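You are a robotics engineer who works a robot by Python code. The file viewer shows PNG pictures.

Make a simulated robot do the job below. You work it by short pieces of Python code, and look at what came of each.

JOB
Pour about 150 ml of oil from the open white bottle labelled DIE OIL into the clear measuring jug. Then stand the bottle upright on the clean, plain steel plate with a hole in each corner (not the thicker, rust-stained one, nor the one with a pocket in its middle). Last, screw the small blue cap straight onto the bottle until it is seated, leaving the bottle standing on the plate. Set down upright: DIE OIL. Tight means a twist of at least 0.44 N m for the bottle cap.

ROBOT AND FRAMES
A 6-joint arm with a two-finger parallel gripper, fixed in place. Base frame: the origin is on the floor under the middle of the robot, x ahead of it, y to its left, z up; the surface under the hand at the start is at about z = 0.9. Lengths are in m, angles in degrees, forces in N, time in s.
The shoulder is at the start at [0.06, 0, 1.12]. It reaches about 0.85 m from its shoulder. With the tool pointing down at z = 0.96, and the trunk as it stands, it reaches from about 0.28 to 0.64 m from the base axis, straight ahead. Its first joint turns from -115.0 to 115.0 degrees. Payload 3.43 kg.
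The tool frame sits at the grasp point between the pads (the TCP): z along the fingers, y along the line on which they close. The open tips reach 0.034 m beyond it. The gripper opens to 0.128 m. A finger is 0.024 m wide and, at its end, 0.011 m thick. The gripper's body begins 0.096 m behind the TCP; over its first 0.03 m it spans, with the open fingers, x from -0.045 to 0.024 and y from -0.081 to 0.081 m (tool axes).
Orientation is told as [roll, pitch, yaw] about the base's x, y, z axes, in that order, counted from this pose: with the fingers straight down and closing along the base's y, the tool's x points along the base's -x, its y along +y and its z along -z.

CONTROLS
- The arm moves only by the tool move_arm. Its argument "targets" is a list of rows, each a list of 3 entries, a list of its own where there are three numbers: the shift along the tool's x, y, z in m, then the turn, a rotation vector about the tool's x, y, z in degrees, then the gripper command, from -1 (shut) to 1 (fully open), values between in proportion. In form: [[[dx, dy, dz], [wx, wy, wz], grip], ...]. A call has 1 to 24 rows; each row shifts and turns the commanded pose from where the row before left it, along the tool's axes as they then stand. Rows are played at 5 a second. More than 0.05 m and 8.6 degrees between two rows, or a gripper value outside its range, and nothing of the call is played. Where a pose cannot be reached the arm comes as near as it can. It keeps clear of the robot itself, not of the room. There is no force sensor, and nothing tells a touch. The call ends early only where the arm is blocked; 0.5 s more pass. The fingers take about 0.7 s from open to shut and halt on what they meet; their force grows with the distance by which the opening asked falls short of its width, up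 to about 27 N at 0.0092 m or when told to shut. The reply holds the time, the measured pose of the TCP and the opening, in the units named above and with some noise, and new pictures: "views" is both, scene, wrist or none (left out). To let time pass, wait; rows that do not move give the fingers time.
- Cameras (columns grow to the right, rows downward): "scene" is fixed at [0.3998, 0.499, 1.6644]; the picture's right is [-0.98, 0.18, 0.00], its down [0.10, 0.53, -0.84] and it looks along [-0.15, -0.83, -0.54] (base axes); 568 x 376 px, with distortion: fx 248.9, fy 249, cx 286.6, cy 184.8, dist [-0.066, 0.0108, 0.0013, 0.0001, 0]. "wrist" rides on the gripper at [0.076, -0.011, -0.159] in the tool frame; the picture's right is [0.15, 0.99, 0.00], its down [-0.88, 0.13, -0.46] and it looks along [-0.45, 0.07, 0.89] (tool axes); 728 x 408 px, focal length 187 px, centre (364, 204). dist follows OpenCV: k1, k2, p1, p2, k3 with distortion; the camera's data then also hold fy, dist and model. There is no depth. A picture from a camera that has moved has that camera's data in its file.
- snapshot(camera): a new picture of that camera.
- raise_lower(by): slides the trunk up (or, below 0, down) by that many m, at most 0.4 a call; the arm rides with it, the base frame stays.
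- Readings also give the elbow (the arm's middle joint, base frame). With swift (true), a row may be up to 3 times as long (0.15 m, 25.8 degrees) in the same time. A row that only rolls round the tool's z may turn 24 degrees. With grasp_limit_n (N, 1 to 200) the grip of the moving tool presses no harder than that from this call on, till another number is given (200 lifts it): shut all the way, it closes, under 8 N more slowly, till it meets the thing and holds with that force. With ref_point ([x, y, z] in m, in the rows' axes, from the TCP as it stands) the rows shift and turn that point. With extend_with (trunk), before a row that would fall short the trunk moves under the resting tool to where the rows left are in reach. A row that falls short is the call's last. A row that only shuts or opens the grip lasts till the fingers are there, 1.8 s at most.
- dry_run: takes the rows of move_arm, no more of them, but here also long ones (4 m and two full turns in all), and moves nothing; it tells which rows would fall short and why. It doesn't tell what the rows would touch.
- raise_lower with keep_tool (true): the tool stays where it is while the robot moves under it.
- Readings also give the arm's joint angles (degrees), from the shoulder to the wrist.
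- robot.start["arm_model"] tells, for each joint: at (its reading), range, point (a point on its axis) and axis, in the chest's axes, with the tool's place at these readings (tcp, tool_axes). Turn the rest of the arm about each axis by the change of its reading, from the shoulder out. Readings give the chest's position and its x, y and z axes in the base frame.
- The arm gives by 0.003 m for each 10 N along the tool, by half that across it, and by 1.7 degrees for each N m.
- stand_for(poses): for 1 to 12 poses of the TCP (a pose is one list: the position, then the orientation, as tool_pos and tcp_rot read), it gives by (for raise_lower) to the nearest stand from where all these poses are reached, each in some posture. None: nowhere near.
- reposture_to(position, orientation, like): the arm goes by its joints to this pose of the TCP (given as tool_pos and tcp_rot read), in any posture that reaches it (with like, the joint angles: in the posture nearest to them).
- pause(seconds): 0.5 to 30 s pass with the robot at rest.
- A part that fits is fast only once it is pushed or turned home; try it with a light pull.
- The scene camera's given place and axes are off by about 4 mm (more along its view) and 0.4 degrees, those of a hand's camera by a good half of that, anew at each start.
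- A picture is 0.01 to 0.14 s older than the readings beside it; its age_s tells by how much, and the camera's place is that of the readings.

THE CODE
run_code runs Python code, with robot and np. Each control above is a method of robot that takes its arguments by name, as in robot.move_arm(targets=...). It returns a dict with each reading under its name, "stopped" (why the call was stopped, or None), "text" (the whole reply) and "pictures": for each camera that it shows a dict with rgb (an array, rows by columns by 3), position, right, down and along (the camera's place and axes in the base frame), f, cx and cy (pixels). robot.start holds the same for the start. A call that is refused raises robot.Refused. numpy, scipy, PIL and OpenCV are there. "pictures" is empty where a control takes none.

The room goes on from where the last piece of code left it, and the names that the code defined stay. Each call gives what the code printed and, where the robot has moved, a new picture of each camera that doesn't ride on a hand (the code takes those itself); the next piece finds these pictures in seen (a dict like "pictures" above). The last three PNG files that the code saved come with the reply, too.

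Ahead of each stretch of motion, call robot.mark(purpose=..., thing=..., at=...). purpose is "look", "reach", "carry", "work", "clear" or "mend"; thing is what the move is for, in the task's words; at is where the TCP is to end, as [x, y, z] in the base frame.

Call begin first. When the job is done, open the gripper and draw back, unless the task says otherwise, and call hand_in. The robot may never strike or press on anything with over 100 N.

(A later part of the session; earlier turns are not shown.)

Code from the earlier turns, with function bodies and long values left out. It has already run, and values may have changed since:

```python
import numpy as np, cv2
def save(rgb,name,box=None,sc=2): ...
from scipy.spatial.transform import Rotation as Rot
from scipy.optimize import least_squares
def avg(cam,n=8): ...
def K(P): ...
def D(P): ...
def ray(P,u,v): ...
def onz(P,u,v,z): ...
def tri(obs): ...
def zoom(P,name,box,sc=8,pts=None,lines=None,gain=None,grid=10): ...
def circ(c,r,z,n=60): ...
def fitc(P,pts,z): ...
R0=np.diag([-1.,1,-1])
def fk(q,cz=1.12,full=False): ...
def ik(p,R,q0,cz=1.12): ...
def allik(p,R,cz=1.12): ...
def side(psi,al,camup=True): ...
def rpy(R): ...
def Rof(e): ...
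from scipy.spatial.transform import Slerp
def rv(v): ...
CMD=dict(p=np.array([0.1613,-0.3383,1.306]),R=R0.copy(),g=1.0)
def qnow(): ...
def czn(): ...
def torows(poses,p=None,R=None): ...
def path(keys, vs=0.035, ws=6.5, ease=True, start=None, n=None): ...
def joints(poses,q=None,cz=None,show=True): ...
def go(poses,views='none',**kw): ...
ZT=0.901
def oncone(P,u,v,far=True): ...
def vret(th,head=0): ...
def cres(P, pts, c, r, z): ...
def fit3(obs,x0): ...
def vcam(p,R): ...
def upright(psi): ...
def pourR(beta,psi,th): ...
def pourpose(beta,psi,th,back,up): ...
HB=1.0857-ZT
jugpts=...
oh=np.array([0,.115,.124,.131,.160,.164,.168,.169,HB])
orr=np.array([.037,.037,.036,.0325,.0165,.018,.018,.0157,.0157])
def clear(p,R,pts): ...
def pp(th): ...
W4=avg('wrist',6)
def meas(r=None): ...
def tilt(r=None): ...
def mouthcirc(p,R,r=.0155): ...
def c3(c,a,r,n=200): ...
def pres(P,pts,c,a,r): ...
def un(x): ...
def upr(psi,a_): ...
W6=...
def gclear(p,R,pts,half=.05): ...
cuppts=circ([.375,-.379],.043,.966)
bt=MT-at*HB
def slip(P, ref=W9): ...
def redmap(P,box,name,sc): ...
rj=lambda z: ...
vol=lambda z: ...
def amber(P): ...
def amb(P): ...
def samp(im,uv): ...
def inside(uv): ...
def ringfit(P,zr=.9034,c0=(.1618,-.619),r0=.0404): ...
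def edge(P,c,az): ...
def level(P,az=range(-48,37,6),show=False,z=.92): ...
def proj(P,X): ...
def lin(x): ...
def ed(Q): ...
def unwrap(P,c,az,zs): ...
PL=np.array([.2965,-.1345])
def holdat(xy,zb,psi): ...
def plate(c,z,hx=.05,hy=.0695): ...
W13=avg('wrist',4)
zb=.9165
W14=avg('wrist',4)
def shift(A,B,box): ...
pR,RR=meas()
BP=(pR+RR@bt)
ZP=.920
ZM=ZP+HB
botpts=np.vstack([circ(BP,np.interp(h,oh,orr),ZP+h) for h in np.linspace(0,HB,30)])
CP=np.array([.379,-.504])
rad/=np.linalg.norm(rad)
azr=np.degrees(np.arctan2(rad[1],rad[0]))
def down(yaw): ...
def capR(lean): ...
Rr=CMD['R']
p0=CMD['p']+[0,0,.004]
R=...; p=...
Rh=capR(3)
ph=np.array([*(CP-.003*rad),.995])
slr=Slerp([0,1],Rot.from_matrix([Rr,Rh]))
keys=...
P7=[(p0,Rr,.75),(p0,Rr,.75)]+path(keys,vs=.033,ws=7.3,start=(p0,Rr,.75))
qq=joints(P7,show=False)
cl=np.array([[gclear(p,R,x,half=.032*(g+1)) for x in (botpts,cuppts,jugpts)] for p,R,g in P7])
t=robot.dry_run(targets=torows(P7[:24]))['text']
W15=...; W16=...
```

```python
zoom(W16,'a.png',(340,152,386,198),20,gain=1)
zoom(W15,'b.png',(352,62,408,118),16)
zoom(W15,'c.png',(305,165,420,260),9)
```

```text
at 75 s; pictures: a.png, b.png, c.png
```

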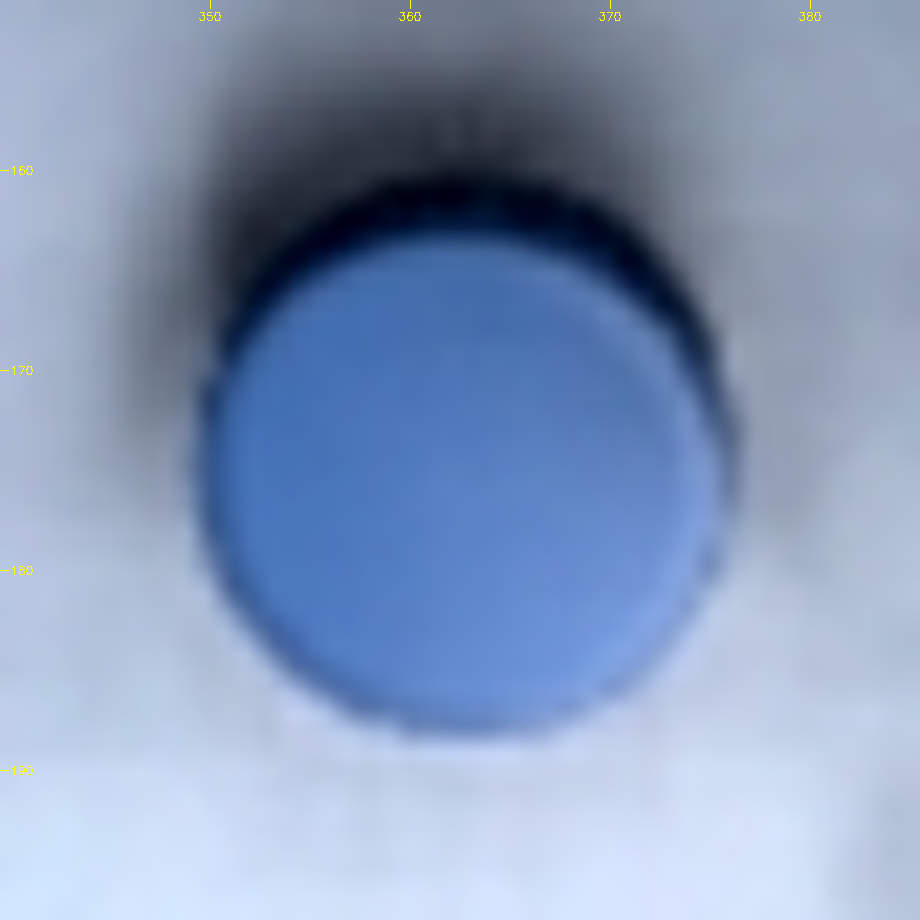

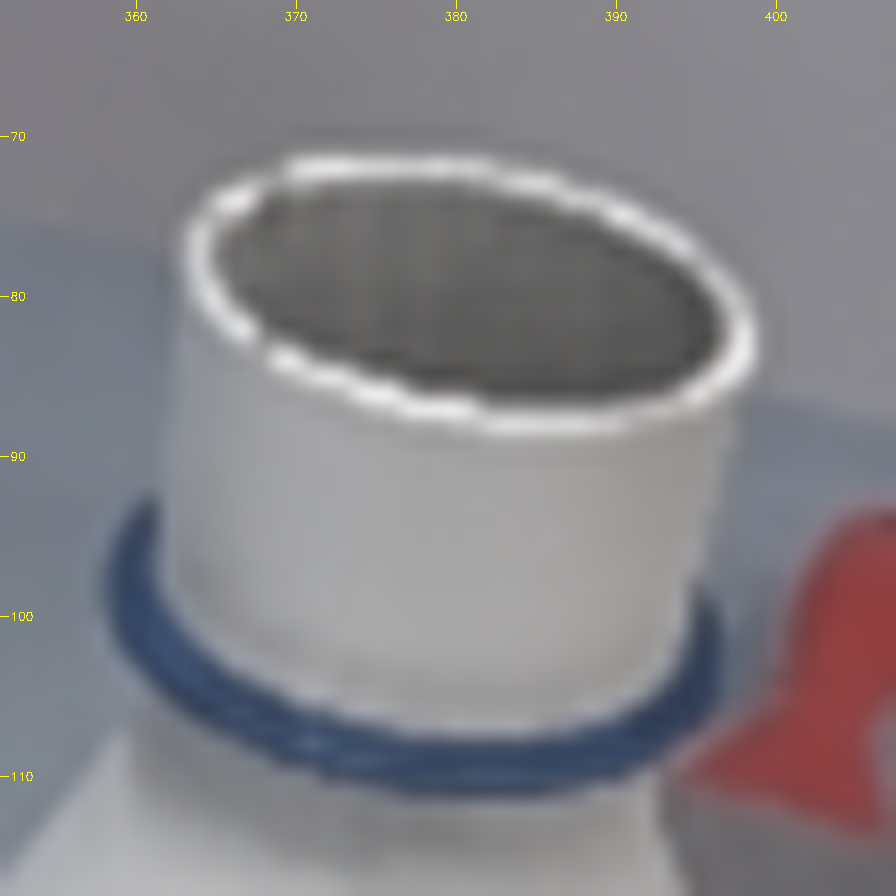

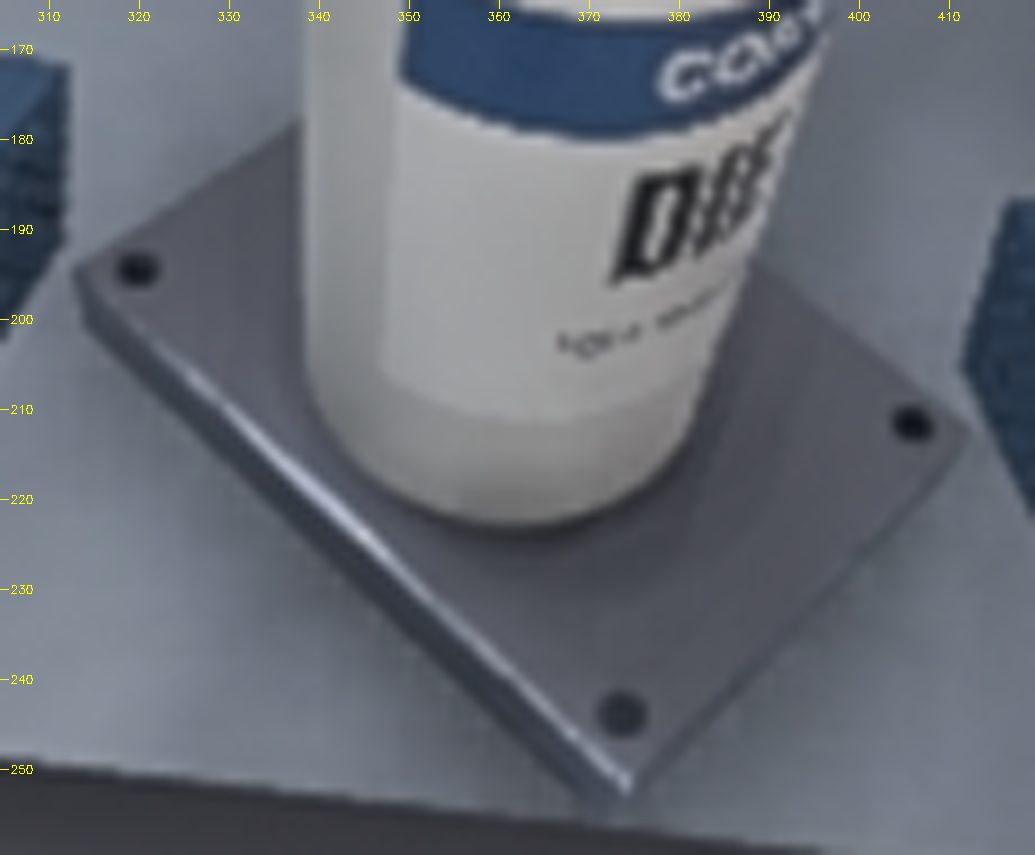

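```python
ct=[(349.2,175.5),(350.3,181),(354,185.7),(359,188),(363,188.5),(368,187.6),(372.5,184.7),(375.5,180),(376.3,175.5)]
cb=[(363,160.3),(357,161.5),(369,161.7)]
for z in (.914,.917,.92,.923): print(z,fitc(W16,ct,z),[np.linalg.norm(onz(W16,*p,ZT)[:2]-fitc(W16,ct,z)[0][:2]).round(4) for p in cb])
print(tri([(W16,362.7,175.7),(W6,330.3,245.7),(W4,382,238.5)]))
m15=[(363.3,77.5),(365,73.8),(370,71.5),(377,71.3),(385,72.3),(391,74.4),(396,77.8),(398.8,82),(397.5,85.8),(392,88.2),(385,88.7),(378,87.5),(371,85.3),(365.5,82)]
for z in (1.103,1.1047,1.106): print(z,fitc(W15,m15,z))
b15=[(339.5,210),(343,216),(349,220.5),(356,222.7),(362,223.2),(369,222),(376,218.5),(381,213)]
print('base',fitc(W15,b15,.922),'holes',[onz(W15,*p,.92).round(4) for p in [(319.8,194.5),(406,211.7),(373.7,244)]])
```

```text
0.914 (array([ 0.3843, -0.503 ,  0.0183]), np.float64(0.0003)) [np.float64(0.0179), np.float64(0.0182), np.float64(0.018)]
0.917 (array([ 0.3834, -0.5035,  0.0181]), np.float64(0.0003)) [np.float64(0.0169), np.float64(0.0174), np.float64(0.017)]
0.92 (array([ 0.3825, -0.504 ,  0.0179]), np.float64(0.0003)) [np.float64(0.0159), np.float64(0.0167), np.float64(0.0161)]
0.923 (array([ 0.3816, -0.5045,  0.0176]), np.float64(0.0003)) [np.float64(0.0149), np.float64(0.0159), np.float64(0.0151)]
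(array([ 0.38334894, -0.50025868,  0.90554245]), [array([ 2.2, -0.9]), array([-1.4,  0.3]), array([-1., -1.])])
1.103 (array([ 0.2953, -0.1371,  0.0164]), np.float64(0.0005))
1.1047 (array([ 0.298 , -0.1336,  0.016 ]), np.float64(0.0005))
1.106 (array([ 0.3   , -0.131 ,  0.0157]), np.float64(0.0005))
base (array([ 0.3015, -0.13  ,  0.037 ]), np.float64(0.0005)) holes [array([ 0.3525, -0.1776,  0.92  ]), array([ 0.2408, -0.0825,  0.92  ]), array([ 0.3194, -0.0604,  0.92  ])]
at 75 s; pictures: none, as the robot has not moved
```

```python
CP=np.array([.3835,-.5035]); Rc0=capR(0)
P8=path([(np.array([*(CP-.001*rad),.962]),capR(1),-.1),(np.array([*CP,.9385]),Rc0,-.12)],vs=.016)
t=robot.dry_run(targets=torows(P8))['text']; print(t)
if 'every row' in t:
    r=go(P8); W17=avg('wrist',8); p,R=meas()
    zoom(W17,'a.png',(325,160,405,230),13,lines=[proj(W17,circ(p,.018,.915)),proj(W17,circ(p,.018,.901))],gain=1)
```

```text
every row is in reach
t 76.8 pos [0.3834, -0.5027, 0.938] err mm [-0.1  0.8 -0.5] deg [ 0.21 -0.34 -0.13] gap 0.0568 q [57.5, 71.4, 0.0, 23.9, 0.4, 84.6, -89.7] cz 1.1203
at 77 s; pictures: scene, a.png
```

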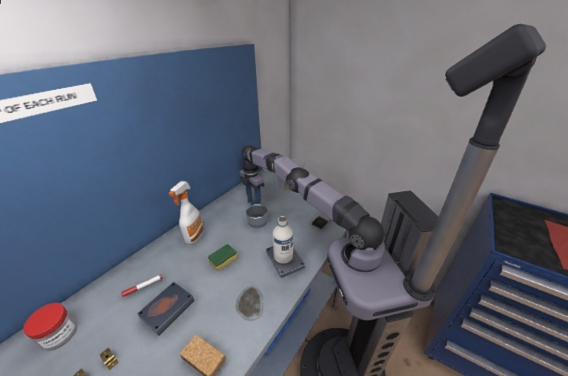

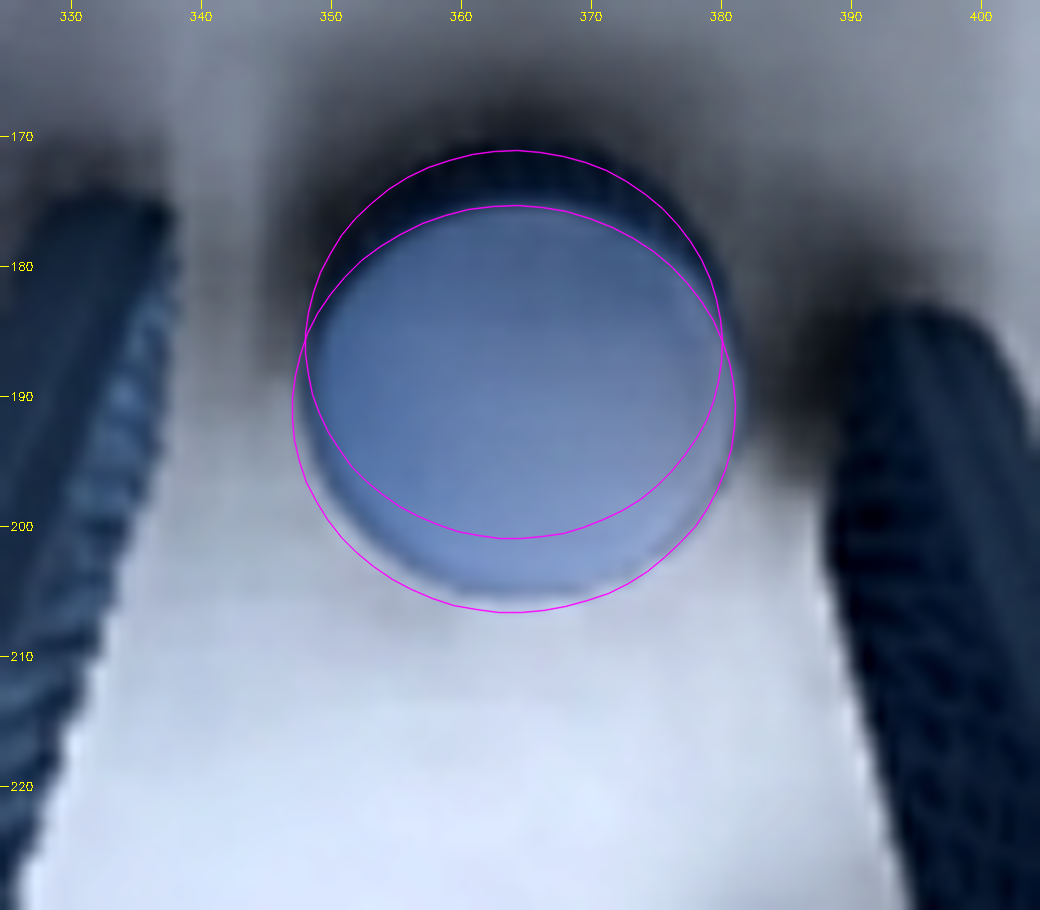

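```python
pc=CMD['p']+Rc0[:,0]*.0013+Rc0[:,1]*.0005+[0,0,-.0012]
r=go([(pc,Rc0,-.25),(pc,Rc0,-1.),(pc,Rc0,-1.)]); pC,RC=meas(); W18=avg('wrist',8)
robot.mark(purpose='carry',thing='small blue cap to the bottle neck',at=[.298,-.133,1.15])
r=go([(pc+[0,0,.006],Rc0,-1),(pc+[*(-.002*rad),.022],Rc0,-1),(pc+[*(-.008*rad),.045],Rc0,-1)]); W19=avg('wrist',8); p,R=meas()
def tc(P,p,R,z,r_): return proj(P,c3(p+R[:,2]*z,R[:,2],r_))
zoom(W18,'a.png',(325,160,405,230),13,gain=1)
zoom(W19,'b.png',(325,160,405,230),13,lines=[tc(W19,p,R,pC[2]-.915,.018),tc(W19,p,R,pC[2]-.901,.018)],gain=1)
```

```text
t 77.8 pos [0.3811, -0.5032, 0.9355] err mm [-1.   0.6 -1.8] deg [ 0.22  0.02 -0.13] gap 0.0344 q [57.4, 72.7, 0.0, 21.7, 0.1, 85.9, -89.6] cz 1.1203
t 78.9 pos [0.3781, -0.4961, 0.9813] err mm [ 0.2  0.9 -1. ] deg [ 0.22  0.02 -0.13] gap 0.0344 q [57.4, 66.2, 0.0, 25.7, 0.1, 88.4, -89.7] cz 1.1203
at 79 s; pictures: scene, a.png, b.png
```

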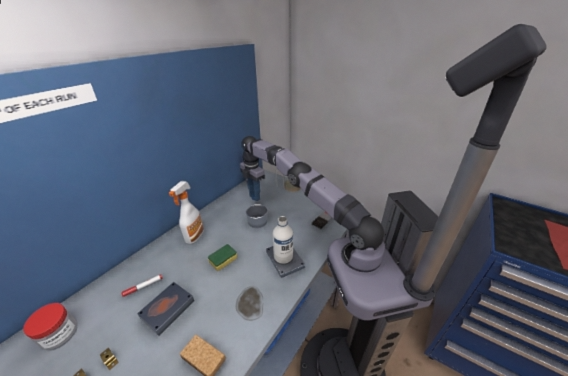

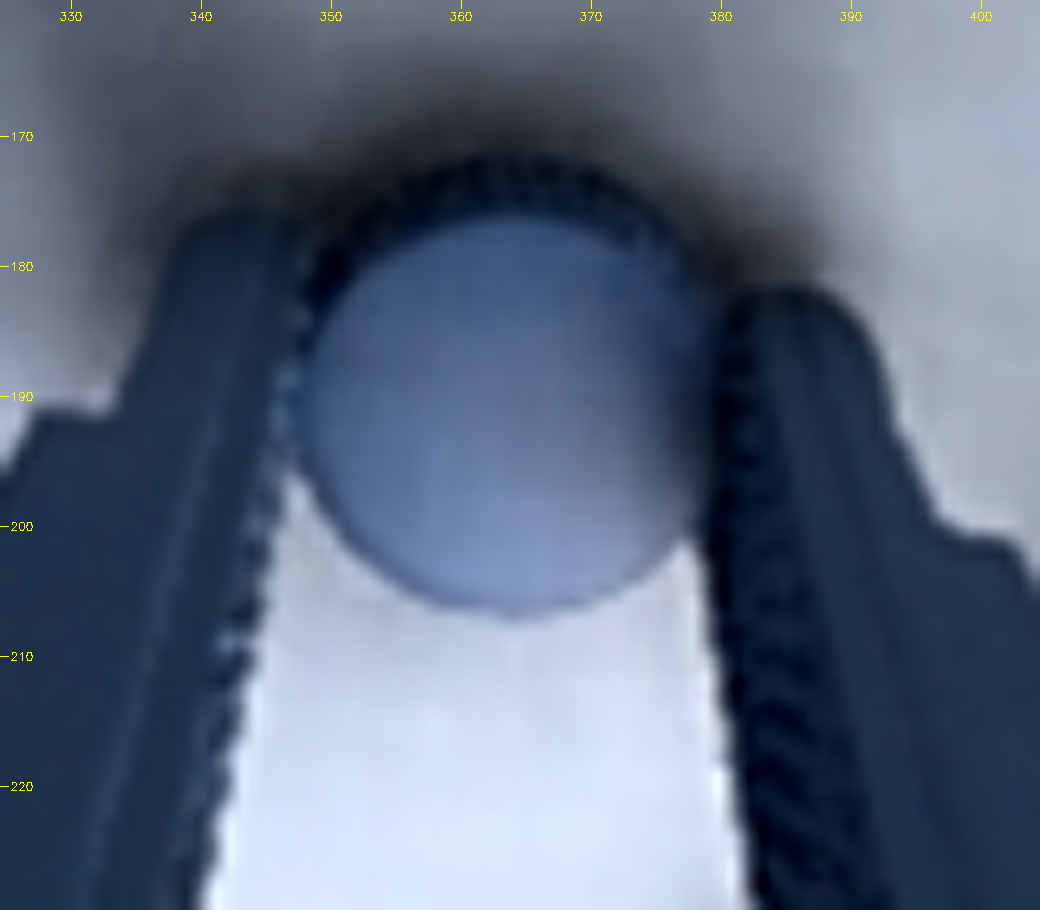

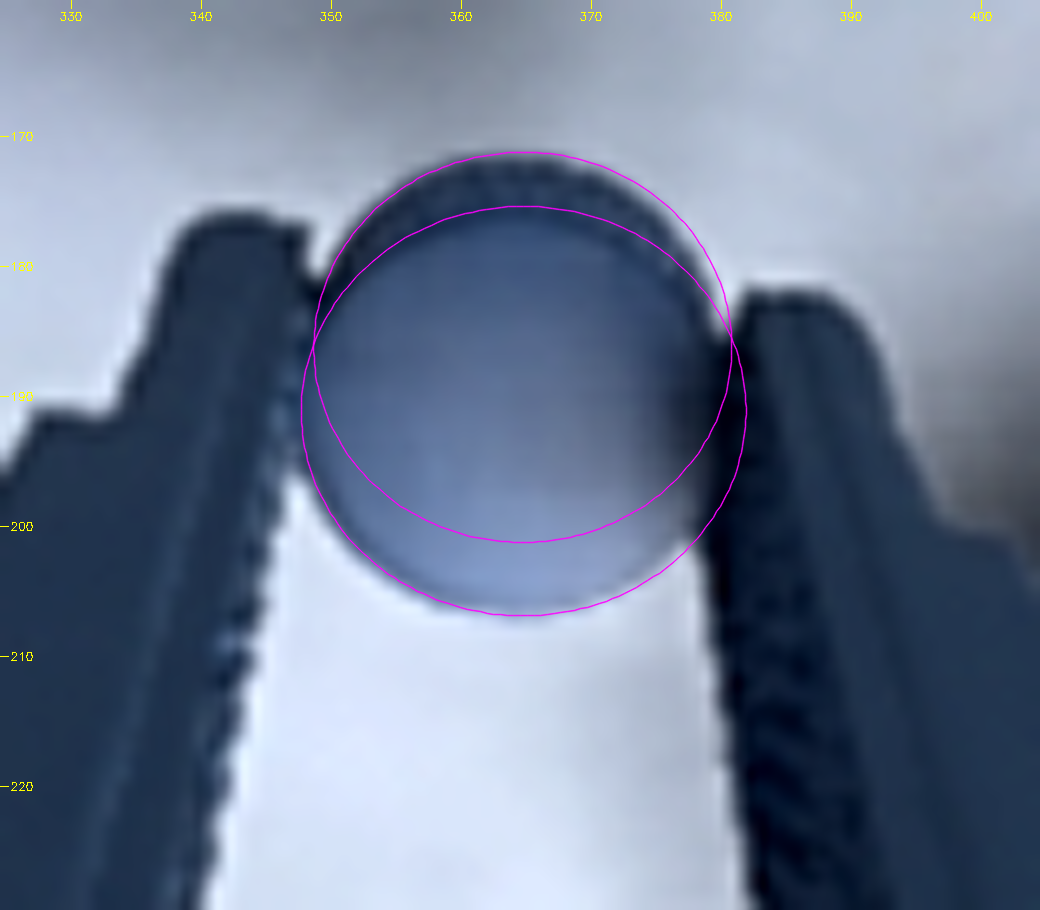

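```python
MB=np.array([.2985,-.133]); ZC=.0355
j1=-np.degrees(np.arctan2(MB[1],MB[0]-.06)); YAW0=166-j1; print(j1,YAW0)
y0=azr+90
keys=[(np.array([.366,-.47,1.03]),down(y0+12),-1),(np.array([.345,-.39,1.11]),down(y0+38),-1),(np.array([.318,-.26,1.18]),down(y0+75),-1),(np.array([*MB,ZM+ZC+.05]),down(YAW0),-1)]
P9=path(keys,vs=.032,ws=7.5)
qq=joints(P9,show=False)
for (p,R,g),q in zip(P9,qq): print(p.round(3),q.round(0),[round(gclear(p,R,x,half=.001),3) for x in (botpts,cuppts)])
t=robot.dry_run(targets=torows(P9))['text']; print(len(P9),t)
if 'every row' in t:
    r=go(P9); W20=avg('wrist',8); S20=avg('scene',8); p,R=meas()
    zoom(W20,'a.png',(320,135,410,225),11,lines=[proj(W20,circ(MB,.0157,ZM)),proj(W20,circ(MB,.0368,ZP+.12))]); zoom(S20,'s.png',(240,150,340,290),7)
```

```text
29.146309874512635 136.85369012548736
[ 0.374 -0.49   0.996] [ 57.  62.  32.   0.  87. -93.] [np.float64(0.247), np.float64(0.046)]
[ 0.368 -0.475  1.023] [ 57.  54.  41.   0.  85. -99.] [np.float64(0.241), np.float64(0.039)]
[ 0.362 -0.457  1.047] [  57.   47.   49.    0.   84. -106.] [np.float64(0.236), np.float64(0.05)]
[ 0.356 -0.436  1.07 ] [  56.   41.   55.    0.   83. -112.] [np.float64(0.227), np.float64(0.071)]
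[ 0.35  -0.413  1.092] [  55.   35.   61.    0.   83. -118.] [np.float64(0.219), np.float64(0.092)]
[ 0.345 -0.389  1.111] [  54.   30.   67.    0.   84. -124.] [np.float64(0.206), np.float64(0.111)]
[ 0.339 -0.365  1.128] [  53.   24.   72.    0.   84. -131.] [np.float64(0.188), np.float64(0.128)]
[ 0.334 -0.34   1.146] [  51.   19.   76.    0.   85. -137.] [np.float64(0.171), np.float64(0.146)]
[ 0.328 -0.314  1.161] [  50.   15.   80.    0.   86. -142.] [np.float64(0.155), np.float64(0.162)]
[ 0.323 -0.287  1.173] [  48.   10.   84.    0.   87. -148.] [np.float64(0.132), np.float64(0.179)]
[ 0.318 -0.26   1.18 ] [  45.    5.   88.    0.   87. -153.] [np.float64(0.106), np.float64(0.195)]
[ 0.313 -0.231  1.184] [  42.    1.   93.    0.   87. -157.] [np.float64(0.08), np.float64(0.212)]
[ 0.308 -0.2    1.187] [  39.   -4.   97.    0.   87. -161.] [np.float64(0.059), np.float64(0.23)]
[ 0.303 -0.169  1.189] [  35.   -8.  101.    0.   87. -164.] [np.float64(0.051), np.float64(0.249)]
[ 0.3   -0.145  1.19 ] [  31.  -11.  104.    0.   88. -165.] [np.float64(0.051), np.float64(0.265)]
[ 0.298 -0.133  1.19 ] [  29.  -13.  105.    0.   88. -166.] [np.float64(0.052), np.float64(0.272)]
16 every row is in reach
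t 82.5 pos [0.2989, -0.1327, 1.1903] err mm [0.4 0.3 0.1] deg [-0.14 -0.15  0.05] gap 0.0344 q [29.1, -13.0, 0.0, 105.2, 0.1, 87.6, -166.0] cz 1.1203
at 82 s; pictures: scene, a.png, s.png
```

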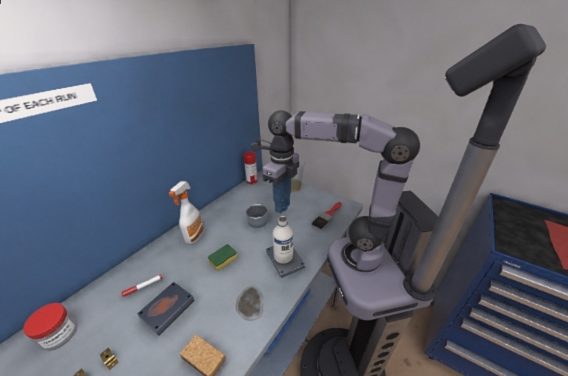

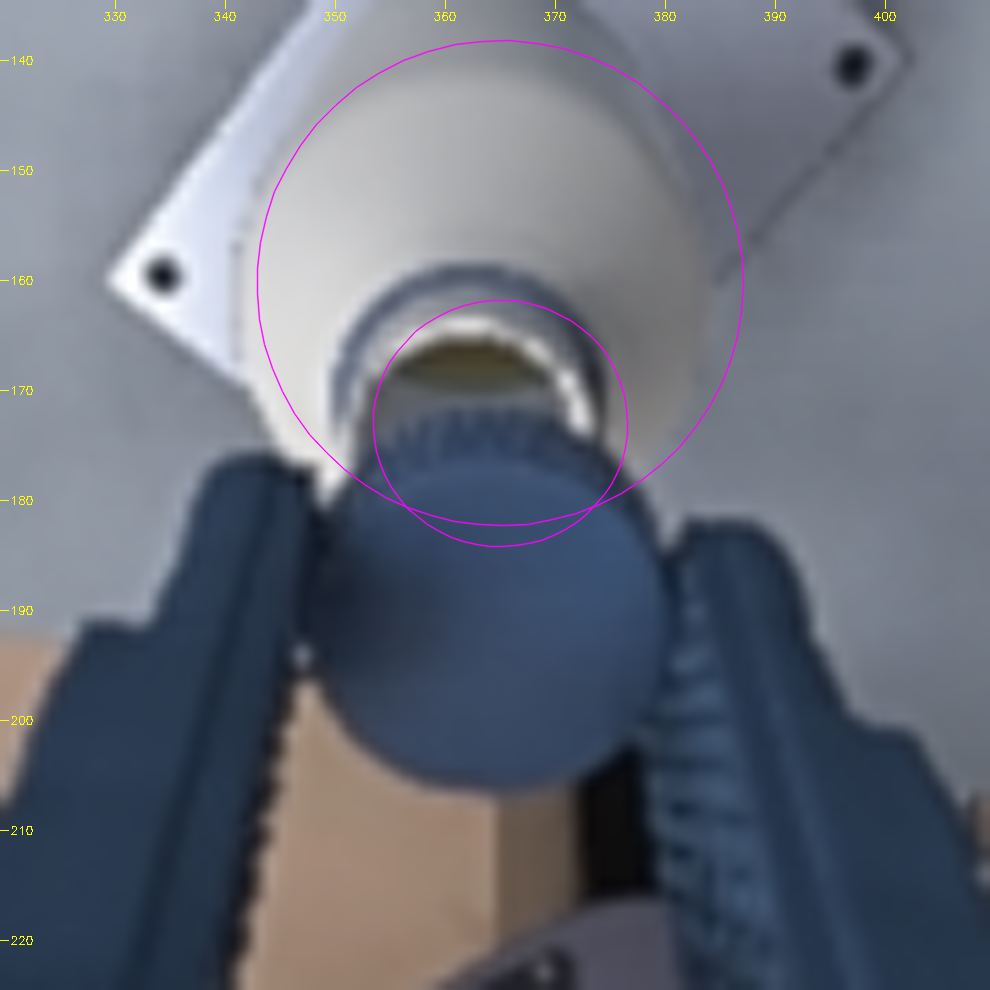

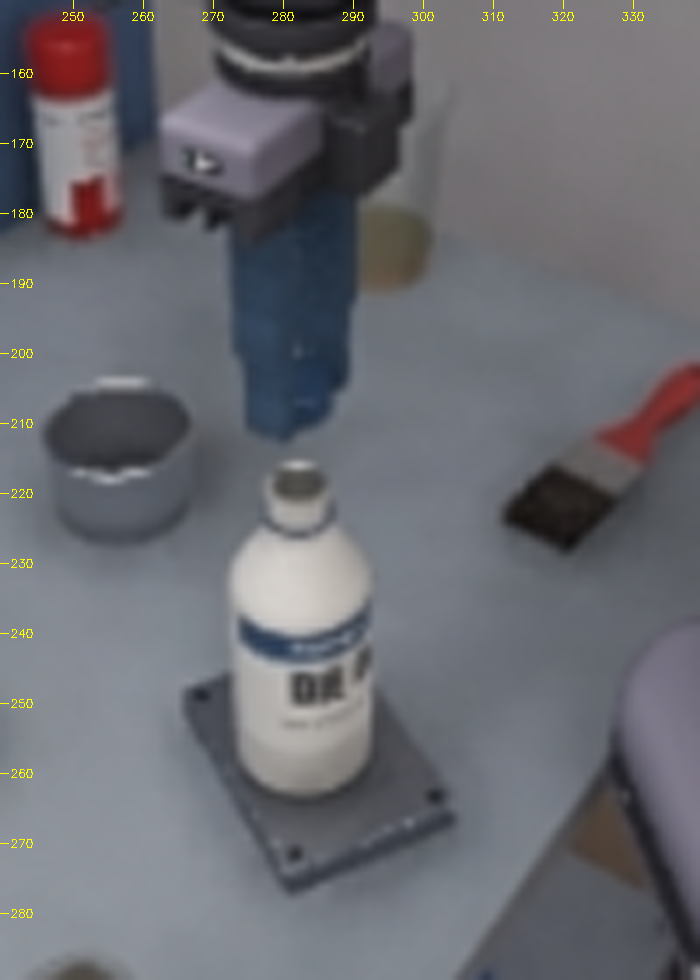

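```python
m20=[(351.2,174.5),(351.5,171),(353,167.8),(355.8,165),(359,163.5),(362.5,163.1),(366,163.7),(369.3,165.5),(371.7,168.3),(373.1,171.5),(373.4,174)]
for z in (1.103,1.1047,1.107): print(z,fitc(W20,m20,z))
print(fit3([(W20,m20),(W15,m15)],[.3,-.13,1.105,.0157]))
o=least_squares(lambda c:cres(W20,m20,c,.0153,1.1055),MB,x_scale=.001); print(o.x,o.fun.round(2))
p,R=meas(); print('tool offset',R.T@(np.array([*o.x,ZM])-p))
print('holes',[onz(W20,*q,.92).round(4) for q in [(334.3,159.5),(397,140.5)]])
cp=[(348,193),(349,197),(352.5,202),(357,205.2),(364,206.7),(370,205.7),(375,203),(380.3,192)]
zt=p[2]-.021; c=least_squares(lambda c:cres(W20,cp,c,.0177,zt),MB,x_scale=.001); print('cap top',R.T@(np.array([*c.x,zt])-p),c.fun.round(2))
cbm=[(354,175.3),(358,172.7),(364,171.5),(370,172.7),(375,176),(378.3,181)]
zt=p[2]-.0355; c=least_squares(lambda c:cres(W20,cbm,c,.0177,zt),MB,x_scale=.001); print('cap bottom',R.T@(np.array([*c.x,zt])-p),c.fun.round(2))
zoom(W20,'a.png',(340,150,390,195),20,pts=m20+cbm,lines=[proj(W20,circ(o.x,.0153,1.1055))])
```

```text
1.103 (array([ 0.2993, -0.129 ,  0.0152]), np.float64(0.0001))
1.1047 (array([ 0.2997, -0.1293,  0.0151]), np.float64(0.0001))
1.107 (array([ 0.3003, -0.1298,  0.015 ]), np.float64(0.0001))
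(array([ 0.3005, -0.1298,  1.1065,  0.0152]), np.float64(0.65))
[ 0.29969068 -0.12928327] [-0.22 -0.11 -0.05  0.03  0.06  0.02  0.05  0.02 -0.12 -0.13 -0.15]
tool offset [-0.00205602 -0.00303502  0.08559334]
holes [array([ 0.3174, -0.0604,  0.92  ]), array([ 0.2718, -0.2002,  0.92  ])]
cap top [ 0.00038158 -0.00047036  0.02100146] [-0.52 -0.31 -0.13  0.14  0.14  0.06 -0.01 -0.84]
cap bottom [-0.00043548 -0.00082445  0.0354987 ] [-0.32  0.04  0.2   0.15 -0.02 -0.25]
at 82 s; pictures: a.png
```

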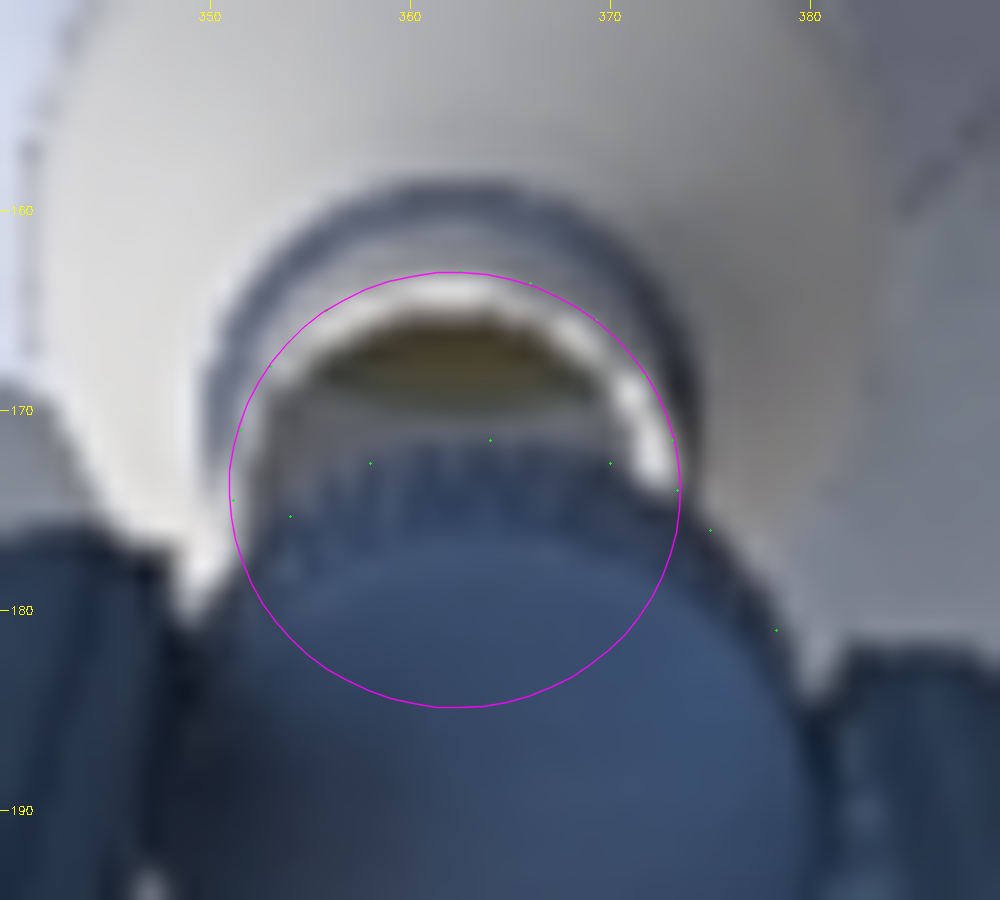

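```python
MB=np.array([.2997,-.1300]); ZM=1.106
j1=-np.degrees(np.arctan2(MB[1],MB[0]-.06)); YAW0=166.5-j1
def cpz(z,turn=0,g=-1): return np.array([*MB,z]),down(YAW0-turn),g
r=go([cpz(z) for z in (1.180,1.165,1.154,1.149,1.147)]); W21=avg('wrist',8); S21=avg('scene',8); p,R=meas()
ap=MB-.0007*R[:2,1]
zoom(W21,'a.png',(320,135,410,225),11,lines=[proj(W21,circ(ap,.0177,ZM-.0175)),proj(W21,circ(ap,.0362,ZP+.12))]); zoom(S21,'s.png',(262,195,302,240),20)
zoom(W20,'b.png',(320,125,410,215),11,lines=[proj(W20,circ([.3002,-.1296],.0177,ZM-.0175)),proj(W20,circ([.3002,-.1296],.0362,ZP+.12))])
```

```text
t 83.9 pos [0.2994, -0.1304, 1.1454] err mm [-0.3 -0.4 -1.6] deg [-0.13 -0.29 -0.03] gap 0.0344 q [28.4, -13.0, 0.0, 113.5, 0.0, 79.3, -166.4] cz 1.1203
at 84 s; pictures: scene, a.png, s.png, b.png
```

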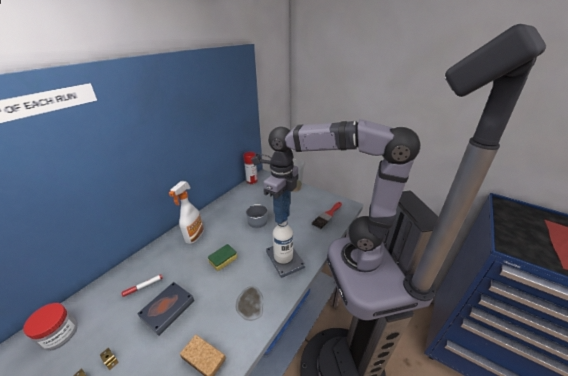

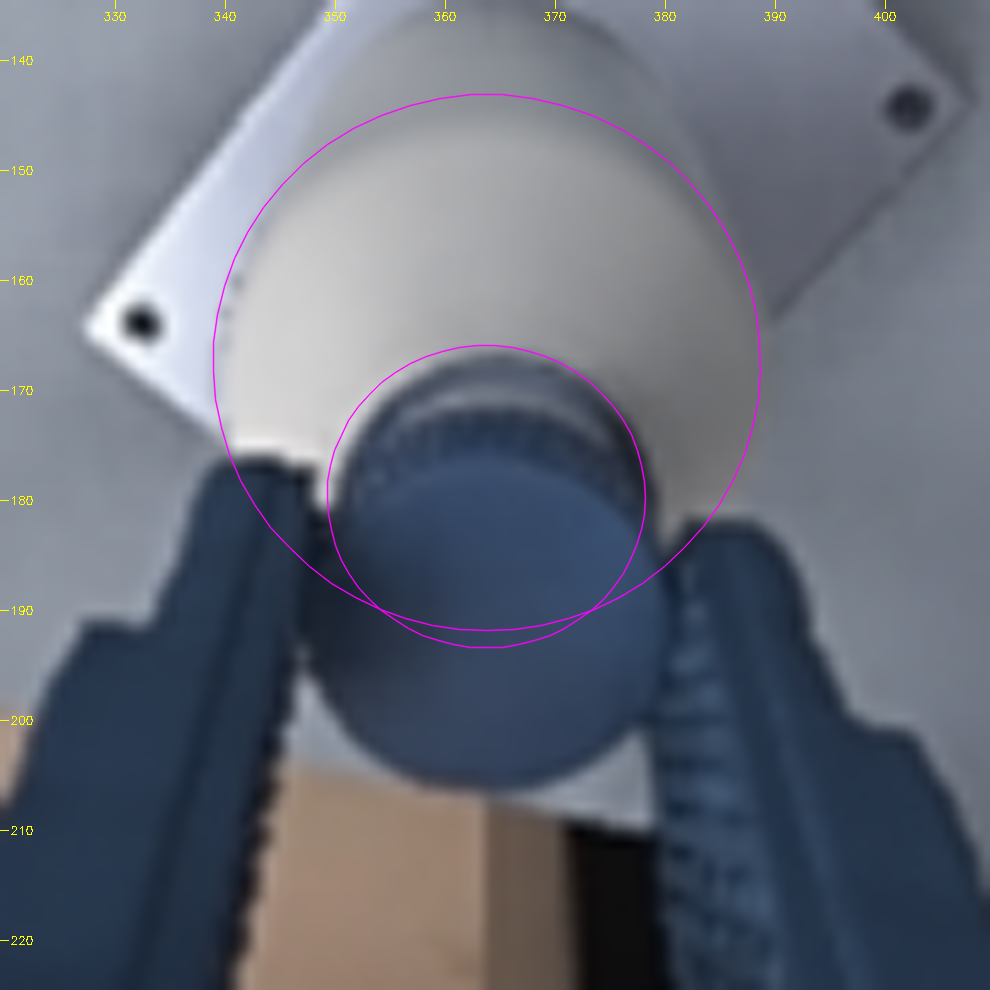

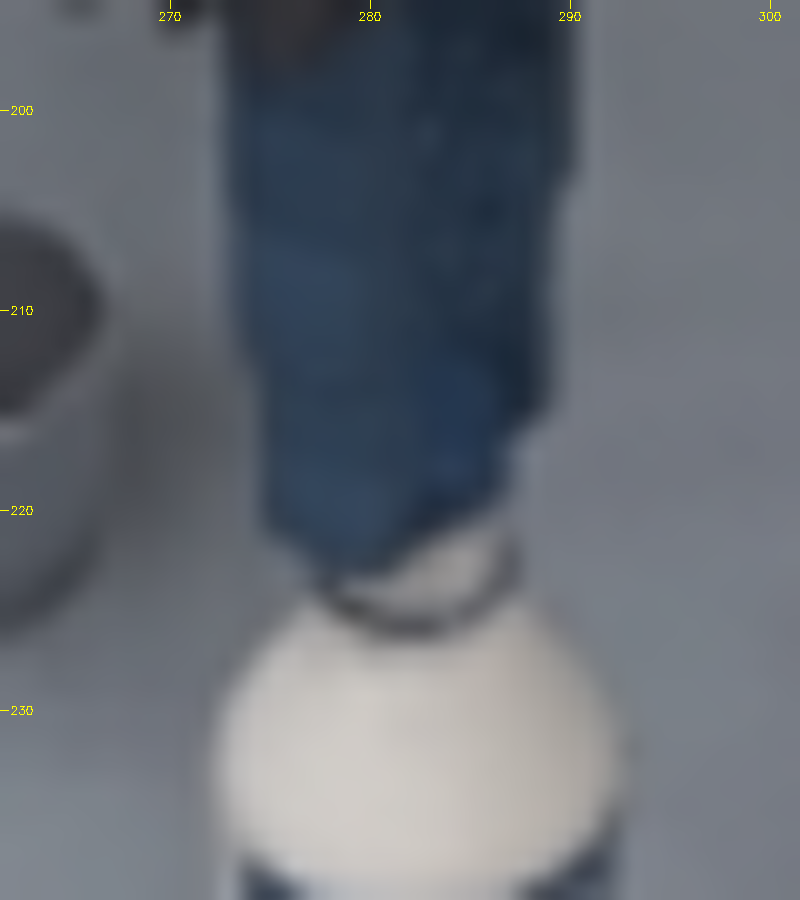

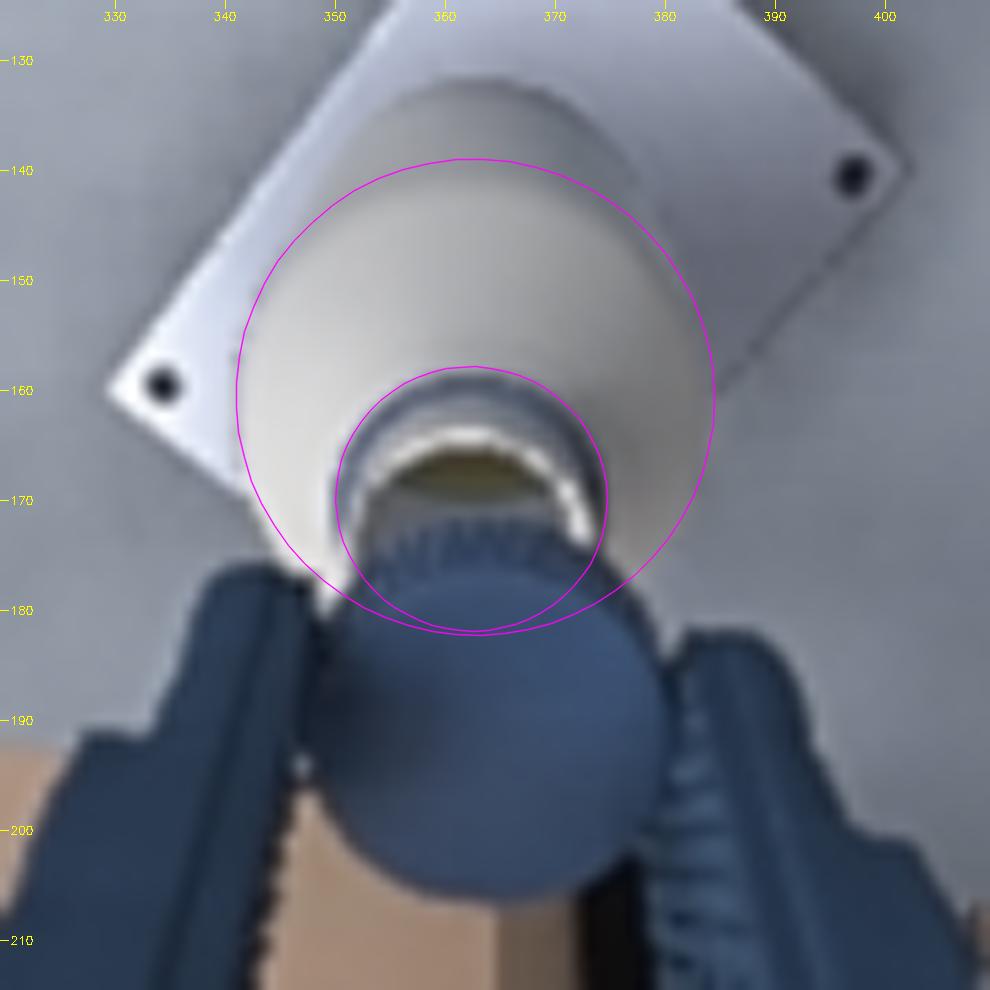

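```python
MB=MB+.0006*R[:2,1]-.0002*R[:2,0]; print(MB)
r=go([cpz(z) for z in (1.144,1.141,1.139,1.137)]); z=1.137; Wd=[]
while True:
    Wd.append(avg('wrist',3)); e=r['tool_pos'][2]-z; print('z',z,'fk',fk(qnow(),czn())[0].round(4))
    if e>.0008 or z<1.126: break
    z-=.003; r=go([cpz(z)])
W22=avg('wrist',8); S22=avg('scene',8)
zoom(W22,'a.png',(320,125,410,215),11); zoom(S22,'s.png',(262,200,307,280),12)
```

```text
[ 0.2991499  -0.13031207]
t 85.1 pos [0.299, -0.13, 1.1351] err mm [-0.1  0.3 -1.9] deg [-0.13 -0.29 -0.03] gap 0.0344 q [28.5, -13.1, 0.0, 115.4, 0.1, 77.5, -166.5] cz 1.1203
z 1.137 fk [ 0.2985 -0.129   1.1361]
t 85.6 pos [0.2979, -0.1303, 1.1348] err mm [-1.2  0.   0.8] deg [-0.13 -0.29 -0.03] gap 0.0344 q [28.5, -13.0, 0.0, 115.6, 0.1, 77.2, -166.5] cz 1.1204
z 1.1340000000000001 fk [ 0.2988 -0.1292  1.1346]
t 86.0 pos [0.2981, -0.1302, 1.1347] err mm [-1.   0.1  3.7] deg [-0.13 -0.29 -0.03] gap 0.0344 q [28.5, -12.9, 0.0, 115.5, 0.0, 77.1, -166.4] cz 1.1205
z 1.1310000000000002 fk [ 0.2994 -0.13    1.1348]
at 86 s; pictures: scene, a.png, s.png
```

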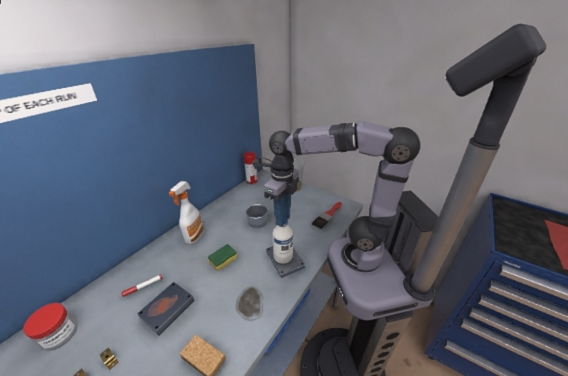

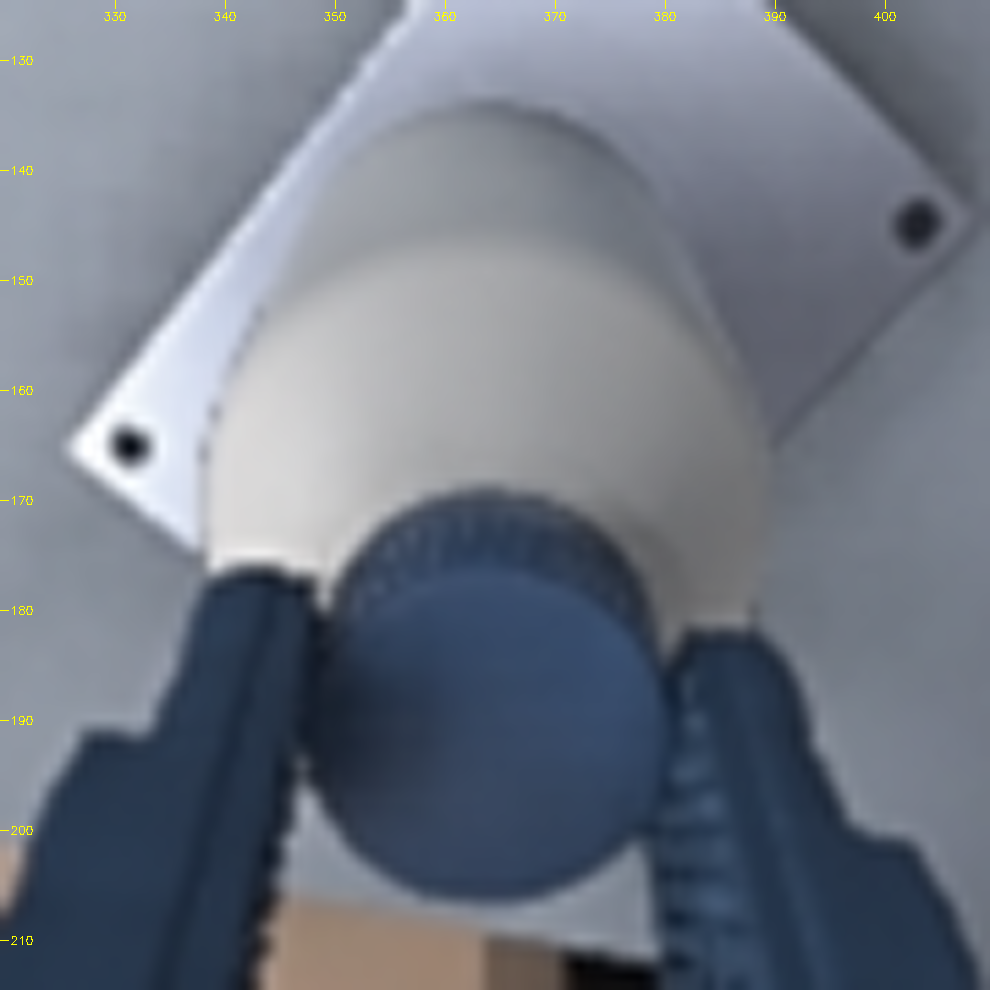

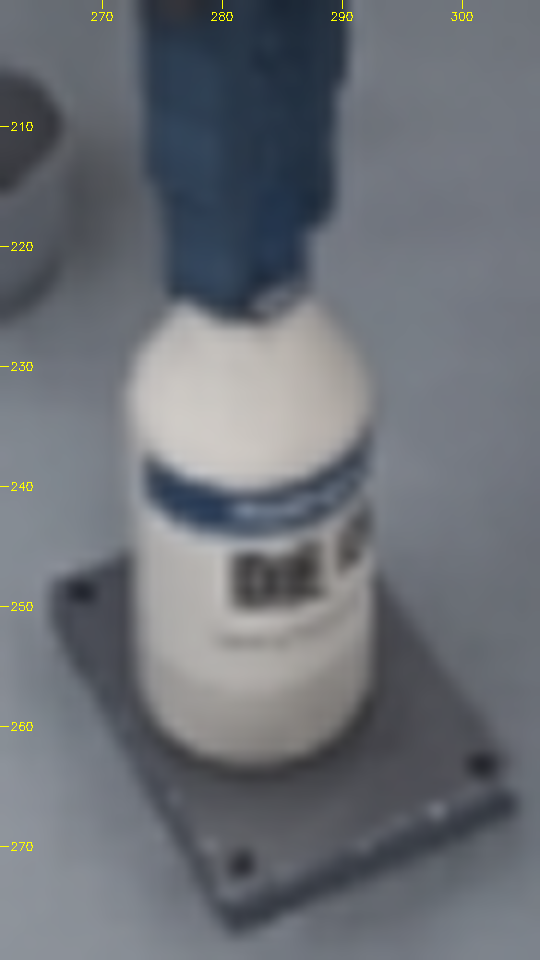

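```python
TURN=0; ZCM=z
def turn(to,step=15):
    global TURN
    n=int(np.ceil(abs(to-TURN)/step)); ts=np.linspace(TURN,to,n+1)[1:]; r=go([cpz(ZCM,t) for t in ts]); TURN=to; return r
def lab(S):
    a=np.radians(np.arange(20,140,1.)); h=np.linspace(.06,.112,20); A,H=np.meshgrid(a,h)
    X=np.stack([.3+.0368*np.cos(A),-.13+.0368*np.sin(A),ZP+H],2).reshape(-1,3); off=np.array([282.2,218.8])-proj(S,[.3,-.13,ZM])[0]
    return samp(S['rgb'].astype(float).mean(2),proj(S,X)+off).reshape(A.shape)
def labrot(S,ref=S22):
    a,b=lab(ref),lab(S); hp=lambda x:x-cv2.GaussianBlur(x,(0,0),sigmaX=14,sigmaY=.1); a,b=hp(a),hp(b); best=[]
    for s in range(-45,46):
        i0,i1=max(0,-s),min(120,120-s); best.append(np.corrcoef(a[:,i0:i1].ravel(),b[:,i0+s:i1+s].ravel())[0,1])
    i=int(np.argmax(best)); return i-45,round(best[i],2)
robot.mark(purpose='work',thing='screw the blue cap onto the bottle',at=[*MB,1.131])
r=turn(120); W23=avg('wrist',6); S23=avg('scene',8); print('fk',fk(qnow(),czn())[0].round(4),'label',labrot(S23))
zoom(W23,'a.png',(320,125,410,215),11); zoom(S23,'s.png',(262,200,307,280),12)
```

```text
t 88.1 pos [0.2992, -0.1299, 1.133] err mm [0.1 0.4 2. ] deg [-0.22 -0.6   0.17] gap 0.0344 q [28.4, -13.1, 0.0, 115.9, 0.0, 76.6, -46.6] cz 1.1203
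fk [ 0.2998 -0.1297  1.1334] label (-2, np.float64(0.89))
at 88 s; pictures: scene, a.png, s.png
```

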